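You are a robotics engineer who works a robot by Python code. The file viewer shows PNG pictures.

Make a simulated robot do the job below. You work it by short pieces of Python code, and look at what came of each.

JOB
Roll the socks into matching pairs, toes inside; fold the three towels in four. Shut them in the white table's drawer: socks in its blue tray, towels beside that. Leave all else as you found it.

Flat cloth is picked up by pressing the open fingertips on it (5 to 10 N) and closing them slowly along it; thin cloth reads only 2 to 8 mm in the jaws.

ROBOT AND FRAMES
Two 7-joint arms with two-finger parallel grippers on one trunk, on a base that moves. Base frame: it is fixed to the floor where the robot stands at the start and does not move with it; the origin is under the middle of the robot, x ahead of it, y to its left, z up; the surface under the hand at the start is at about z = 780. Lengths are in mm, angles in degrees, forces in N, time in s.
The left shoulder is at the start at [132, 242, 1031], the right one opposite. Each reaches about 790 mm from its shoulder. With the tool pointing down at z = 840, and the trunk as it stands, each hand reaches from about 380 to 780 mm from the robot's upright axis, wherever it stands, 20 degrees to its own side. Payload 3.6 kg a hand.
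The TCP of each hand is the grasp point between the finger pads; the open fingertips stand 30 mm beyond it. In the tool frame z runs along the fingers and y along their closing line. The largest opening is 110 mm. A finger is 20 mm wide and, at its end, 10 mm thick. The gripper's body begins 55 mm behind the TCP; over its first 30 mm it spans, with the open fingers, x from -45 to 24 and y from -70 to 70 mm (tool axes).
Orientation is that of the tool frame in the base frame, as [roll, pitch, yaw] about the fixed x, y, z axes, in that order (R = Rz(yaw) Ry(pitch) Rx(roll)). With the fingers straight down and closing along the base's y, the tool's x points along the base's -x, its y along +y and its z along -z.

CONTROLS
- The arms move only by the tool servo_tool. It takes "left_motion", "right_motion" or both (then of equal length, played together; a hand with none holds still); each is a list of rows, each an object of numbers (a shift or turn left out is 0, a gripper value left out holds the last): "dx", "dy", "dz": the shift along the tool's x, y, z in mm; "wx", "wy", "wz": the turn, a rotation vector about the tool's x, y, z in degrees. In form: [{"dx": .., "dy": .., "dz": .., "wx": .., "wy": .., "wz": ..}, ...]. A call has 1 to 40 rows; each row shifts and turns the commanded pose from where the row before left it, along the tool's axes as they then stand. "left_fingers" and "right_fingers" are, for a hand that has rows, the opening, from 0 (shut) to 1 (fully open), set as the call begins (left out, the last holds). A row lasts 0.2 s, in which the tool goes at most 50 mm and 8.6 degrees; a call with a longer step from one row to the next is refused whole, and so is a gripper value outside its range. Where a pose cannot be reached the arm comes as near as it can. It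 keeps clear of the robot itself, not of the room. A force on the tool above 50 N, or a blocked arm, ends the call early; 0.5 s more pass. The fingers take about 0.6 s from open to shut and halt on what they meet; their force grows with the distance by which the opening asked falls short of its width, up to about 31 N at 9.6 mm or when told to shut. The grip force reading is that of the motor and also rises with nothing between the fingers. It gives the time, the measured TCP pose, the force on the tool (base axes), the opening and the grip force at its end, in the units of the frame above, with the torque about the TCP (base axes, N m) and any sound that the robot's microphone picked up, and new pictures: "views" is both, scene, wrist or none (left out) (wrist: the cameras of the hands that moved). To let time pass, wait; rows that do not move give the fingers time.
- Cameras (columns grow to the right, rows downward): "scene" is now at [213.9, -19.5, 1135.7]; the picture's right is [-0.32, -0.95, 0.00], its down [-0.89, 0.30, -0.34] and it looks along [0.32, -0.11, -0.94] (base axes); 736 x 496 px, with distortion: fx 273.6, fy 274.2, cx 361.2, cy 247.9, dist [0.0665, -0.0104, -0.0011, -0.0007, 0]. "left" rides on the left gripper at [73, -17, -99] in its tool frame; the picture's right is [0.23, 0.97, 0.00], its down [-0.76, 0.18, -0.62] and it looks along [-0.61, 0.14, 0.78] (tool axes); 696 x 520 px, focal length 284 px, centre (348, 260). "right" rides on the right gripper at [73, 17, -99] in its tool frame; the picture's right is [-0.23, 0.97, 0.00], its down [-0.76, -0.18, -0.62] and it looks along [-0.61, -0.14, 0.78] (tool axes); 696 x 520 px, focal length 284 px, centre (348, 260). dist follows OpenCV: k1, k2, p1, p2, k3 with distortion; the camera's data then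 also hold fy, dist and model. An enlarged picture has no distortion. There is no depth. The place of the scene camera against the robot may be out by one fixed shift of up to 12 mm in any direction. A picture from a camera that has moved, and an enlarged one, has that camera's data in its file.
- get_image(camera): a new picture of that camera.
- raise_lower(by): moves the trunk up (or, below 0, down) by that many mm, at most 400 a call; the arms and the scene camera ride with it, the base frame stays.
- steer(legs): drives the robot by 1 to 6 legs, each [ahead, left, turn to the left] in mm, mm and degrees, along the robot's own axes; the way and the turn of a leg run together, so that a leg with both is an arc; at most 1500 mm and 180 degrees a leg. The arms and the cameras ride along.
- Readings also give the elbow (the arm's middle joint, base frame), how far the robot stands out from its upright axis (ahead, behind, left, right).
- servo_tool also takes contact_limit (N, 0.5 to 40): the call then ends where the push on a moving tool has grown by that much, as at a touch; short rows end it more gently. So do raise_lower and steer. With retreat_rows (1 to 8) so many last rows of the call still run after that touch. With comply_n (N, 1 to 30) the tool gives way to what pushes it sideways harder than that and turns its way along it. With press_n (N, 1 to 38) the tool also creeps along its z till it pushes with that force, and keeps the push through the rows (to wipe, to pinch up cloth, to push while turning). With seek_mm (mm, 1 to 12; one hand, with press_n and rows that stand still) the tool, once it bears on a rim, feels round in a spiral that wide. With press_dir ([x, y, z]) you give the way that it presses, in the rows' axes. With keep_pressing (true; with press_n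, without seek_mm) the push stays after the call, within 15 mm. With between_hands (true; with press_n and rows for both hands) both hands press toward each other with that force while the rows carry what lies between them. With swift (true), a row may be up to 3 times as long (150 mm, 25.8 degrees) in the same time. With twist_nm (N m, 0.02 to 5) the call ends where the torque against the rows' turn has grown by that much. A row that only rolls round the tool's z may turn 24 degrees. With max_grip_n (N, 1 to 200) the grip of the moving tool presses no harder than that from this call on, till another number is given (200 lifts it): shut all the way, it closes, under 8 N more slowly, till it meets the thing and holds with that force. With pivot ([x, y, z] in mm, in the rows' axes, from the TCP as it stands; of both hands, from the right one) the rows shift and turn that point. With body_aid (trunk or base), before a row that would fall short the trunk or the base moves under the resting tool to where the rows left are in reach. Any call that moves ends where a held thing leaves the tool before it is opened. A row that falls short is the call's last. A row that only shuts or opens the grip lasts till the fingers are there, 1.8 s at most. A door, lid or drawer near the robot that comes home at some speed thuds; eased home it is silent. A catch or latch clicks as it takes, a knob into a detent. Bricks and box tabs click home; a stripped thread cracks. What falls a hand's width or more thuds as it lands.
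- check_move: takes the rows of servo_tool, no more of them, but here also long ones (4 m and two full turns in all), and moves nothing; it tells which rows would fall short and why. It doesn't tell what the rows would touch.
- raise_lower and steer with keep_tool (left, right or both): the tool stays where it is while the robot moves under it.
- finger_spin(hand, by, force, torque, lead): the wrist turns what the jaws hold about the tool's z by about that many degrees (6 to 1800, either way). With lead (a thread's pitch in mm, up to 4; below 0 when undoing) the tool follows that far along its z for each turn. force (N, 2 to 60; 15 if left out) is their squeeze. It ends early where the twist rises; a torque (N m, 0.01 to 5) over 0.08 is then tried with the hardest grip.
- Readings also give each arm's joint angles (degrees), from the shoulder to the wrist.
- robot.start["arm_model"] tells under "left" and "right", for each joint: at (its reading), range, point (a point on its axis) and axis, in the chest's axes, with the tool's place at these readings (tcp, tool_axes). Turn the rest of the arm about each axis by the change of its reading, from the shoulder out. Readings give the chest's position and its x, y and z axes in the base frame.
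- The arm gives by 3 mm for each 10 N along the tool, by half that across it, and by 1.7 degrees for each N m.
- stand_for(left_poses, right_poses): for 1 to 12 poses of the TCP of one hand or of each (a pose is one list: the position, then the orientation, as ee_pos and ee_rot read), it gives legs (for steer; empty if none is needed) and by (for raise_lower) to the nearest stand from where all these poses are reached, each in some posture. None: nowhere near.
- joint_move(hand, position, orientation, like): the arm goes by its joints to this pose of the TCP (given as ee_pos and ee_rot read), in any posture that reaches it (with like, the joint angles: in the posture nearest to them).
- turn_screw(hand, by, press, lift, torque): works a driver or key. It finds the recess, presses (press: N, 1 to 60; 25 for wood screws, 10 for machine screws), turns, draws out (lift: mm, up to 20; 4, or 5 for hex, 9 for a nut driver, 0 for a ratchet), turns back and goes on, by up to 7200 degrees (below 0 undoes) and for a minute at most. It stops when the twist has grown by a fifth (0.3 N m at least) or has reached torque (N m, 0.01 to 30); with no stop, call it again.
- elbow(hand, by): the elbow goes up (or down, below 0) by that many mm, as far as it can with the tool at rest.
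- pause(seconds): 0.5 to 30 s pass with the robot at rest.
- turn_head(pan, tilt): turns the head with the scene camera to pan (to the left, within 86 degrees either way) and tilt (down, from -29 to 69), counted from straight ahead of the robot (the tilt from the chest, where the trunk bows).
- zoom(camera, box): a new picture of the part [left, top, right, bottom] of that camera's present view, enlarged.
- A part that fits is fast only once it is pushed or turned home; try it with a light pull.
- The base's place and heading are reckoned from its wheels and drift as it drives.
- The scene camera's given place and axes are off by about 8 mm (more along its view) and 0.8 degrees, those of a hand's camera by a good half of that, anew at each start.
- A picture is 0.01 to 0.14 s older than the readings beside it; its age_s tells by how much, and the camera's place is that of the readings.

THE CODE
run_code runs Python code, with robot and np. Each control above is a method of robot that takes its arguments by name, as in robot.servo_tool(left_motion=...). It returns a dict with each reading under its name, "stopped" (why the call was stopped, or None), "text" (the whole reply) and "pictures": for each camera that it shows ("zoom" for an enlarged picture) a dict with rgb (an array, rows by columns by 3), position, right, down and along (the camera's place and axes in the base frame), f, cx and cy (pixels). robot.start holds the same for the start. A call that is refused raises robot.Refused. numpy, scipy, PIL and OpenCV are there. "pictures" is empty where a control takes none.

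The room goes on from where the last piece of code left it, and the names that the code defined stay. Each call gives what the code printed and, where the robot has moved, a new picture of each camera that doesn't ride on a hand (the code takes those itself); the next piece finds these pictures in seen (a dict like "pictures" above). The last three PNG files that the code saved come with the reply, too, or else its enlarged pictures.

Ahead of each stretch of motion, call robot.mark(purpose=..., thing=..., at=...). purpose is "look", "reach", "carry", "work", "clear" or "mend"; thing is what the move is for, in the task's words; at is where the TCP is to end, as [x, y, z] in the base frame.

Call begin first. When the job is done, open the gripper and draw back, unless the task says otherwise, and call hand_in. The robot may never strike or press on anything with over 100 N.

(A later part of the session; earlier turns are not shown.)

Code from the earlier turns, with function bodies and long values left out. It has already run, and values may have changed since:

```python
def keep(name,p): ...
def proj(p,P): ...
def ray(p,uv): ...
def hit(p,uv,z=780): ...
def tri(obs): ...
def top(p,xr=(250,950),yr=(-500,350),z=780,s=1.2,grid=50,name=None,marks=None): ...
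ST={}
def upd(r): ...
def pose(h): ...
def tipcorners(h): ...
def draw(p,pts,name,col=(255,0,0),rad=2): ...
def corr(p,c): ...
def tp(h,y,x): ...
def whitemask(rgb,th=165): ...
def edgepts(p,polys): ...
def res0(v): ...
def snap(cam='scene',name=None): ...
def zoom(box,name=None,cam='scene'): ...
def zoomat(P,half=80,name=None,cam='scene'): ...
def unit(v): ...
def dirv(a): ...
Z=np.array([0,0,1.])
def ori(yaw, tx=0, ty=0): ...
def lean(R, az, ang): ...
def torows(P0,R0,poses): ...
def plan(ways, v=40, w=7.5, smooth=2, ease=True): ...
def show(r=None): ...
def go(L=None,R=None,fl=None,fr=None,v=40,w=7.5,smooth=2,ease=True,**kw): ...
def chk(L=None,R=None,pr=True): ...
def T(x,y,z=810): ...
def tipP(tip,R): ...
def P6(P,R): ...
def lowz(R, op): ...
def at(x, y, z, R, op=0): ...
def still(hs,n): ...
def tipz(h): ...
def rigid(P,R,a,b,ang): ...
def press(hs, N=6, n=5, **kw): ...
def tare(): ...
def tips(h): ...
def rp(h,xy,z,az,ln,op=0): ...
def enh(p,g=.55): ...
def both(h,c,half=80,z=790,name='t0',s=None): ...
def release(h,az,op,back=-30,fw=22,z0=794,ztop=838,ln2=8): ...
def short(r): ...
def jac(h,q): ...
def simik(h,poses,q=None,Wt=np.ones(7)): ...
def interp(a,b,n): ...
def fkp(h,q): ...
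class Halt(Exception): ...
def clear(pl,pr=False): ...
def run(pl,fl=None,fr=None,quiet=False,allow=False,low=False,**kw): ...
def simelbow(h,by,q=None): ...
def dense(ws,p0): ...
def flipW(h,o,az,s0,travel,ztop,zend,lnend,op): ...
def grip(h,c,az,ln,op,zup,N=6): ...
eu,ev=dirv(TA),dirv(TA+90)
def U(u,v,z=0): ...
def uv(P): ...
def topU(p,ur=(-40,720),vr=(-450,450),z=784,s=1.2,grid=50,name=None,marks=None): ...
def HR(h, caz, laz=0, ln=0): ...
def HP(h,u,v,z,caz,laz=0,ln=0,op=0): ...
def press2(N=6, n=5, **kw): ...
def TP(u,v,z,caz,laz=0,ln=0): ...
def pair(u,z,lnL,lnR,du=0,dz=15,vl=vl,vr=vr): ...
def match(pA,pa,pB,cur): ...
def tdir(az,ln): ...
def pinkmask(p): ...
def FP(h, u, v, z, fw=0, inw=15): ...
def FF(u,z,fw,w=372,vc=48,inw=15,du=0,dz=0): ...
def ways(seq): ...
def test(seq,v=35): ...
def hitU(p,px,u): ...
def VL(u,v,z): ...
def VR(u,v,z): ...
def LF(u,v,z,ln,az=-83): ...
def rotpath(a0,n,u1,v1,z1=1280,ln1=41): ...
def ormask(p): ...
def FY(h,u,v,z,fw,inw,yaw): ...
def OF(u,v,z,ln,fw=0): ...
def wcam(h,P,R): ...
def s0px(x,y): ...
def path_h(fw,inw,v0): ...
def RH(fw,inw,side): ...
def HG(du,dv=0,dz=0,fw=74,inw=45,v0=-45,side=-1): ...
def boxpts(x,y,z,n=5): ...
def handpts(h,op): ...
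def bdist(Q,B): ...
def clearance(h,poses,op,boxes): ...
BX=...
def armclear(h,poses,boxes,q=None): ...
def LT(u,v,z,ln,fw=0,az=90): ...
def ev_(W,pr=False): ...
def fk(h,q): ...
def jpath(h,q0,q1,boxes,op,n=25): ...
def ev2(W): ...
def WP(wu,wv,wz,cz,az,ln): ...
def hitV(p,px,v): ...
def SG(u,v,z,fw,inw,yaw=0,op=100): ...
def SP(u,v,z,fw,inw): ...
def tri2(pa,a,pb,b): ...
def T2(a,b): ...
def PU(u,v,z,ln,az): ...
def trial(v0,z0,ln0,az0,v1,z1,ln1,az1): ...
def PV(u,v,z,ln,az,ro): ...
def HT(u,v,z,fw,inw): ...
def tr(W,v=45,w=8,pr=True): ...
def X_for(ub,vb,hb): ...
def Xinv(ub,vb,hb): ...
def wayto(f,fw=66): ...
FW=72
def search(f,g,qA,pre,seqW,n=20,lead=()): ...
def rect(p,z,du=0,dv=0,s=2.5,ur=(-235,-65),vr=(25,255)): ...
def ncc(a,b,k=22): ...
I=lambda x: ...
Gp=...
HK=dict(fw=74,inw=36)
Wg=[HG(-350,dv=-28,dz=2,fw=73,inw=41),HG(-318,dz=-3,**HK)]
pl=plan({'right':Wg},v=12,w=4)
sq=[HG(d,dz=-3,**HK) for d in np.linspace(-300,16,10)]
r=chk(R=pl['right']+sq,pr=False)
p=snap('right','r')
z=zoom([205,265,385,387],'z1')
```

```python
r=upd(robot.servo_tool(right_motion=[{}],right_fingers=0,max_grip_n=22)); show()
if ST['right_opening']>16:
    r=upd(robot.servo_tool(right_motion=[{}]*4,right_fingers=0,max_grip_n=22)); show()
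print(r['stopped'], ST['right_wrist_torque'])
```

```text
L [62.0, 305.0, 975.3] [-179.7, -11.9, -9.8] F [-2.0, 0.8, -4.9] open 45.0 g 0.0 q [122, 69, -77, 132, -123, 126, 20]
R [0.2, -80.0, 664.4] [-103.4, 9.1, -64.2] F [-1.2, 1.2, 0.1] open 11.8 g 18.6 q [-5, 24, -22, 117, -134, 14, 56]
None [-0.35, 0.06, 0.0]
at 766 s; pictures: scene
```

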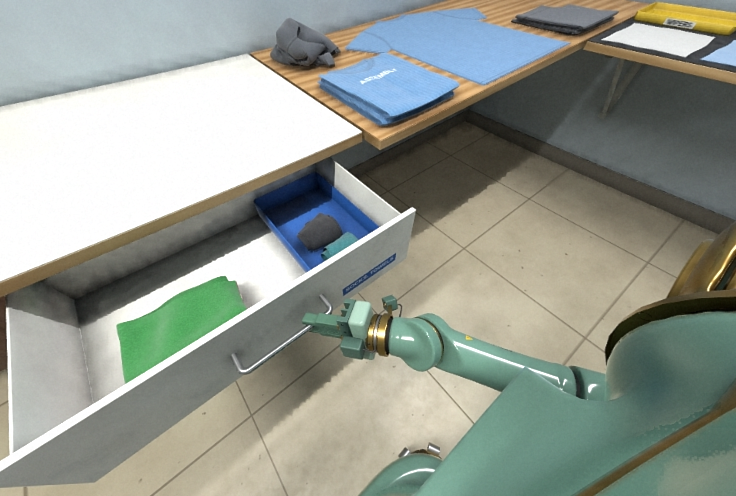

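```python
P0,R0=pose('right'); PUSH0=P0.copy(); dirp=eu*np.cos(.006)+ev*np.sin(.006)
st=np.array([2,5,8,11,14]+[16]*13+[14,12,9,7,4,2],float); st*=295/st.sum()
pl={'right':[(P0+dirp*s,R0) for s in np.cumsum(st)]}
r=chk(R=pl['right']+[(P0+dirp*335,R0)],pr=False); print(r['text'][:150]); assert 'every row' in r['text']
robot.mark(purpose='work',thing="white table's drawer",at=[float(x) for x in P0+dirp*320])
r=run(pl,low=True,comply_n=8,allow=True); print(r['stopped'],ST['right_wrist_torque'], (pose('right')[0]-PUSH0)@dirp)
p=snap('right','r')
```

```text
every row is in reach
  R [ 291.5 -125.1  665.1] err [-0.1  0.9  0.7] 0.7 F [-2.1, 5.8, 0.1] open 11.8 g 18.9 q [50, 10, -27, 55, -87, 26, 11] elb 781.8
None [-0.34, 0.17, 0.34] 294.76934837836023
at 771 s; pictures: scene, r.png
```

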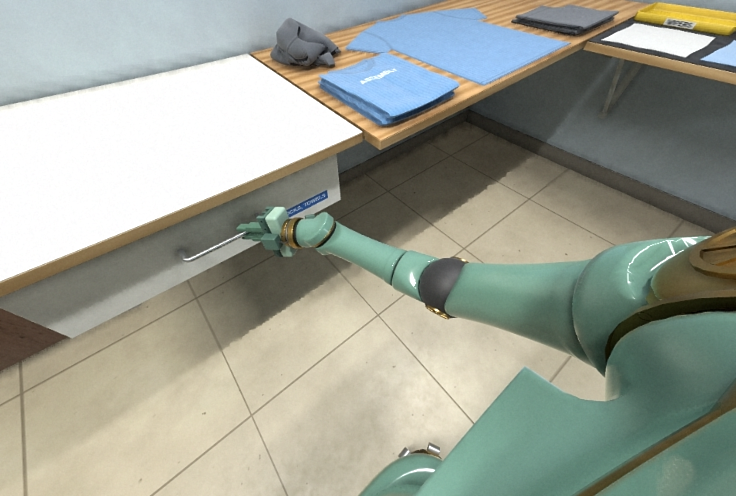

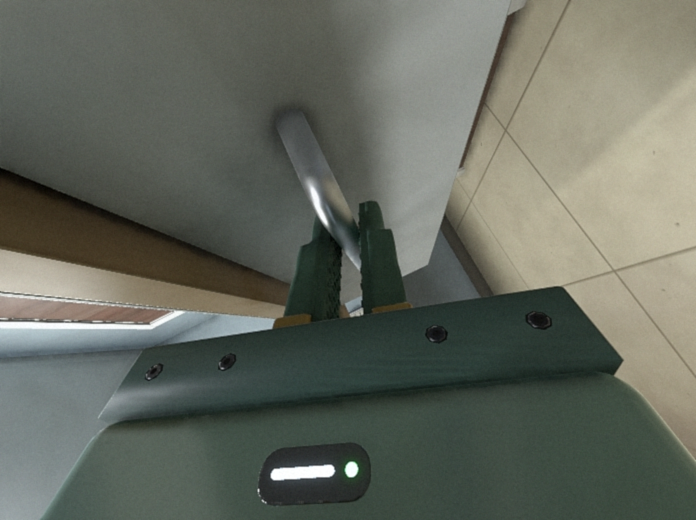

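```python
P0,R0=pose('right'); d2=eu*np.cos(.03)+ev*np.sin(.03)
pl={'right':[(P0+d2*s,R0) for s in np.arange(1,15)*2.8]}
r=run(pl,low=True,contact_limit=9,allow=True); print(r['stopped'],ST['right_wrist_torque'], (pose('right')[0]-PUSH0)@dirp)
p=snap('right','r'); z=zoom([150,140,360,282],'z1')
```

```text
['heard: thud', "stopped in row 10 (right hand): the force on the tool changed by as much as was asked; the commanded pose now lies on the row's line, as far along as the tool got"]
  R [ 312.9 -128.3  665.2] err [-17.5   2.    0.1] 0.2 F [-5.4, 1.3, -0.1] open 11.8 g 18.6 q [55, 7, -24, 45, -83, 30, 1] elb 797.8
stopped in row 10 (right hand): the force on the tool changed by as much as was asked; the commanded pose now lies on the row's line, as far along as the tool got [-0.11, -0.02, 0.07] 316.406573150682
at 773 s; pictures: scene, r.png, z1.png
```

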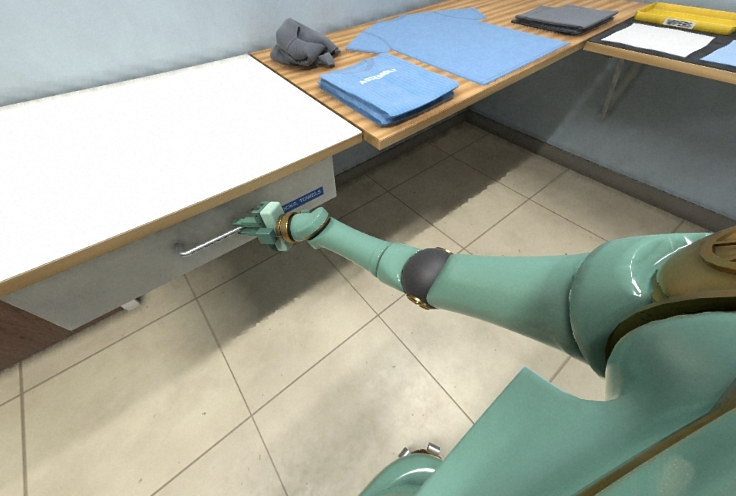

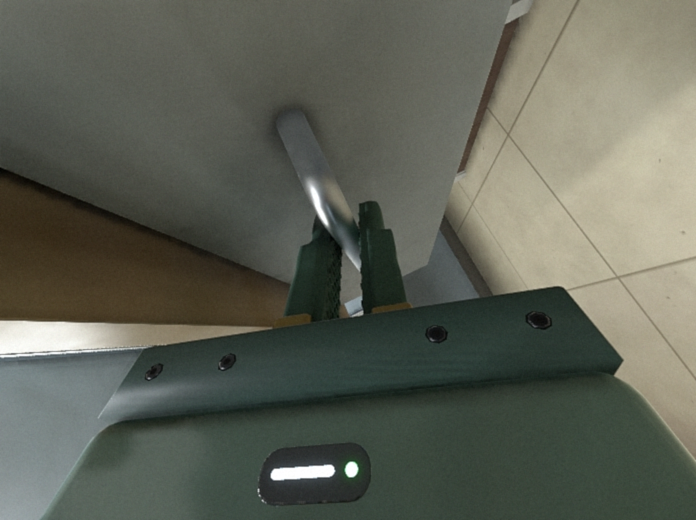

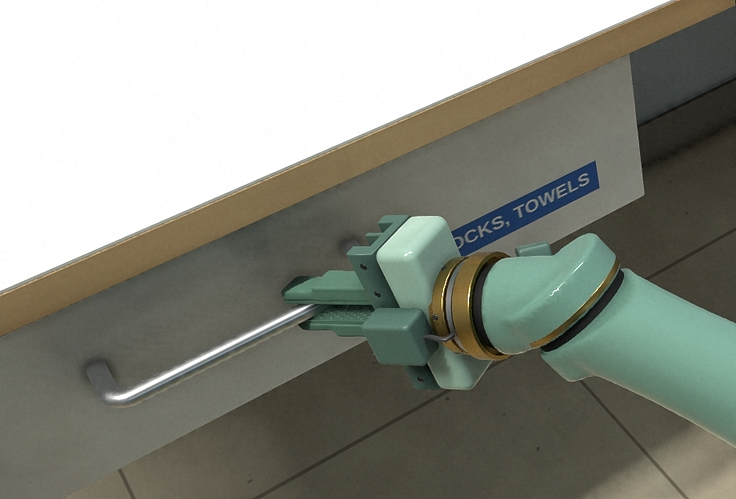

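```python
P0,R0=pose('right'); az_=R0.apply([0,0,1])
Wb=[(P0-az_*45,R0),(P0-az_*60-eu*110-ev*40+Z*25,R0)]
pl=plan({'right':Wb},v=[14,28],w=6); pl['right']=[(P0,R0)]*2+pl['right']
r=chk(R=pl['right'],pr=False); print(r['text'][:150],clearance('right',pl['right'],45,{k:BX[k] for k in('top','wood')}),armclear('right',pl['right'],{k:BX[k] for k in('top','wood')})); assert 'every row' in r['text']
robot.mark(purpose='clear',thing="white table's drawer",at=[float(x) for x in Wb[-1][0]])
run(pl,None,45,low=True,max_grip_n=200)
p=snap('right','r'); z=zoom([150,140,360,282],'z1')
```

```text
every row is in reach {('body', 'top'): (18, 0)} ({}, 0, [26, 37, -28, 99, -109, 18, 54])
  R [ 146.7 -178.1  703.6] err [-0.  -0.  -0.5] 0.3 F [0.3, 0.1, 0.0] open 44.8 g 0.1 q [26, 36, -28, 99, -110, 18, 54] elb 778.1
at 777 s; pictures: scene, r.png, z1.png
```

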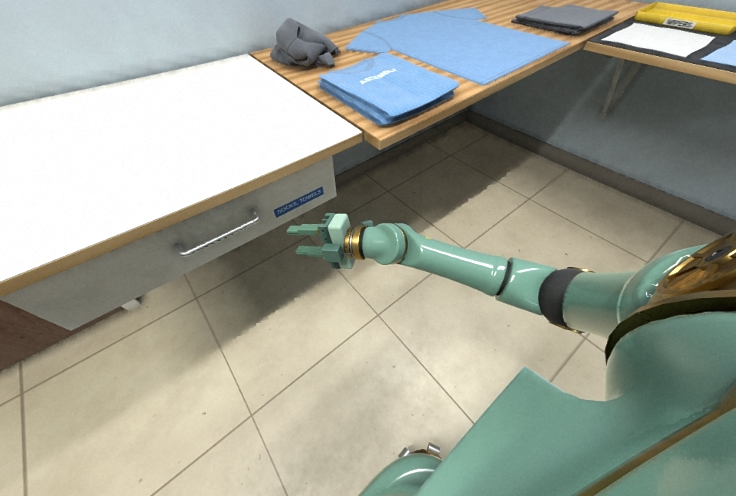

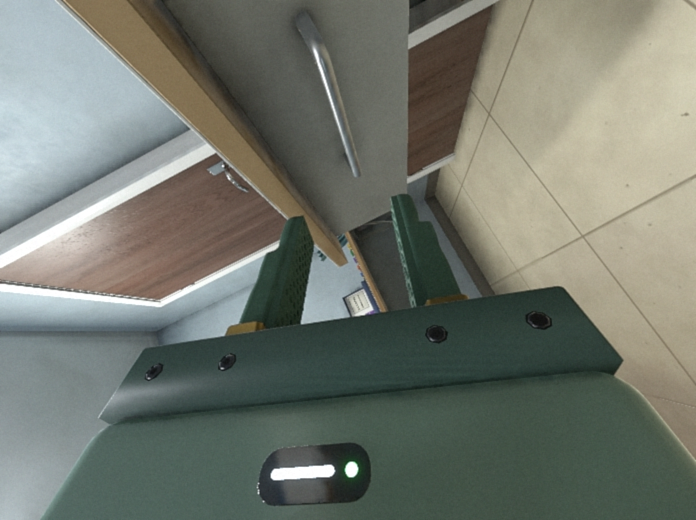

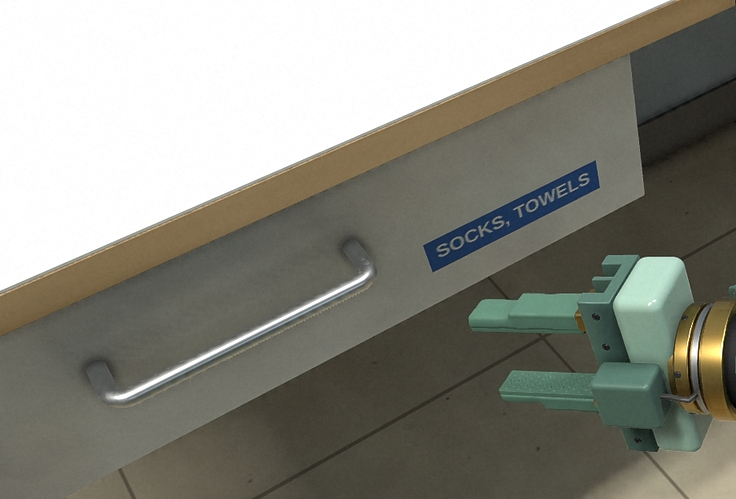

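```python
for a,b in [((352,245),(304,20)),((365,272),(322,55)),((112,398),(356,175))]:
    X,e=tri([(z,a),(p,b)]); print(uv(X).round(1),e)
print('table edge',uv(hit(z,(330,146),782)).round(1))
r=upd(robot.pause(seconds=1.0)) if False else None
s0=robot.start['pictures']['scene']; s1=snap('scene')
a=topU(s0,ur=(-150,700),vr=(-1100,-350),z=786,s=.7,grid=100,name='t1'); b=topU(s1,ur=(-150,700),vr=(-1100,-350),z=786,s=.7,grid=100,name='t2')
show()
```

```text
[ 41.2 -89.7 662.5] [array([-0.5,  4.1]), array([-3.6, -2.1])]
[  7.7 -84.9 663.4] [array([-0.2,  5.3]), array([-4.6, -2.4])]
[  8.   89.5 662.1] [array([0.7, 3.5]), array([-1.6, -0.6])]
table edge [ -5.8 -95.4 782. ]
L [62.1, 304.5, 975.1] [-179.7, -11.9, -9.8] F [-1.5, 1.0, -4.9] open 45.0 g 0.0 q [122, 69, -77, 132, -123, 126, 20]
R [146.7, -178.1, 703.6] [-103.5, 9.1, -63.7] F [0.3, 0.1, 0.0] open 44.8 g 0.1 q [26, 36, -28, 99, -110, 18, 54]
at 777 s; pictures: t1.png, t2.png
```

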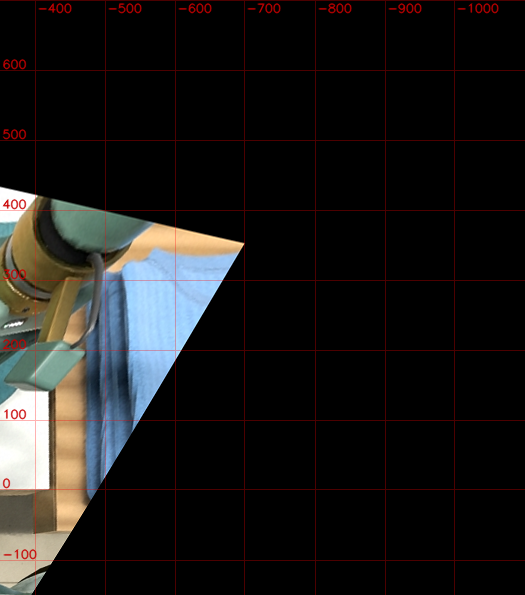

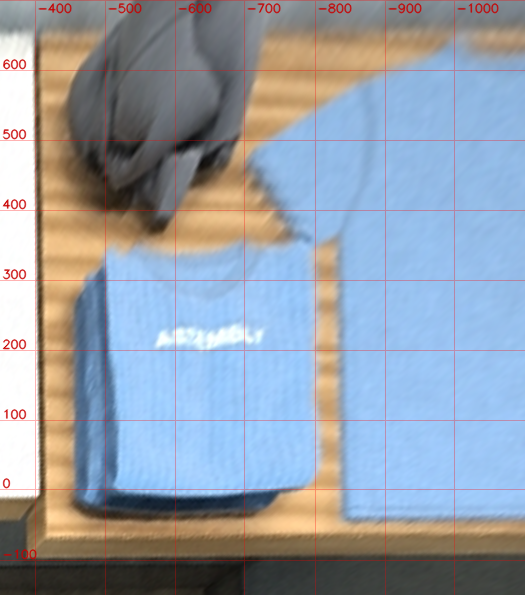

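Request:
hand_in()

```text
Handed in.
```

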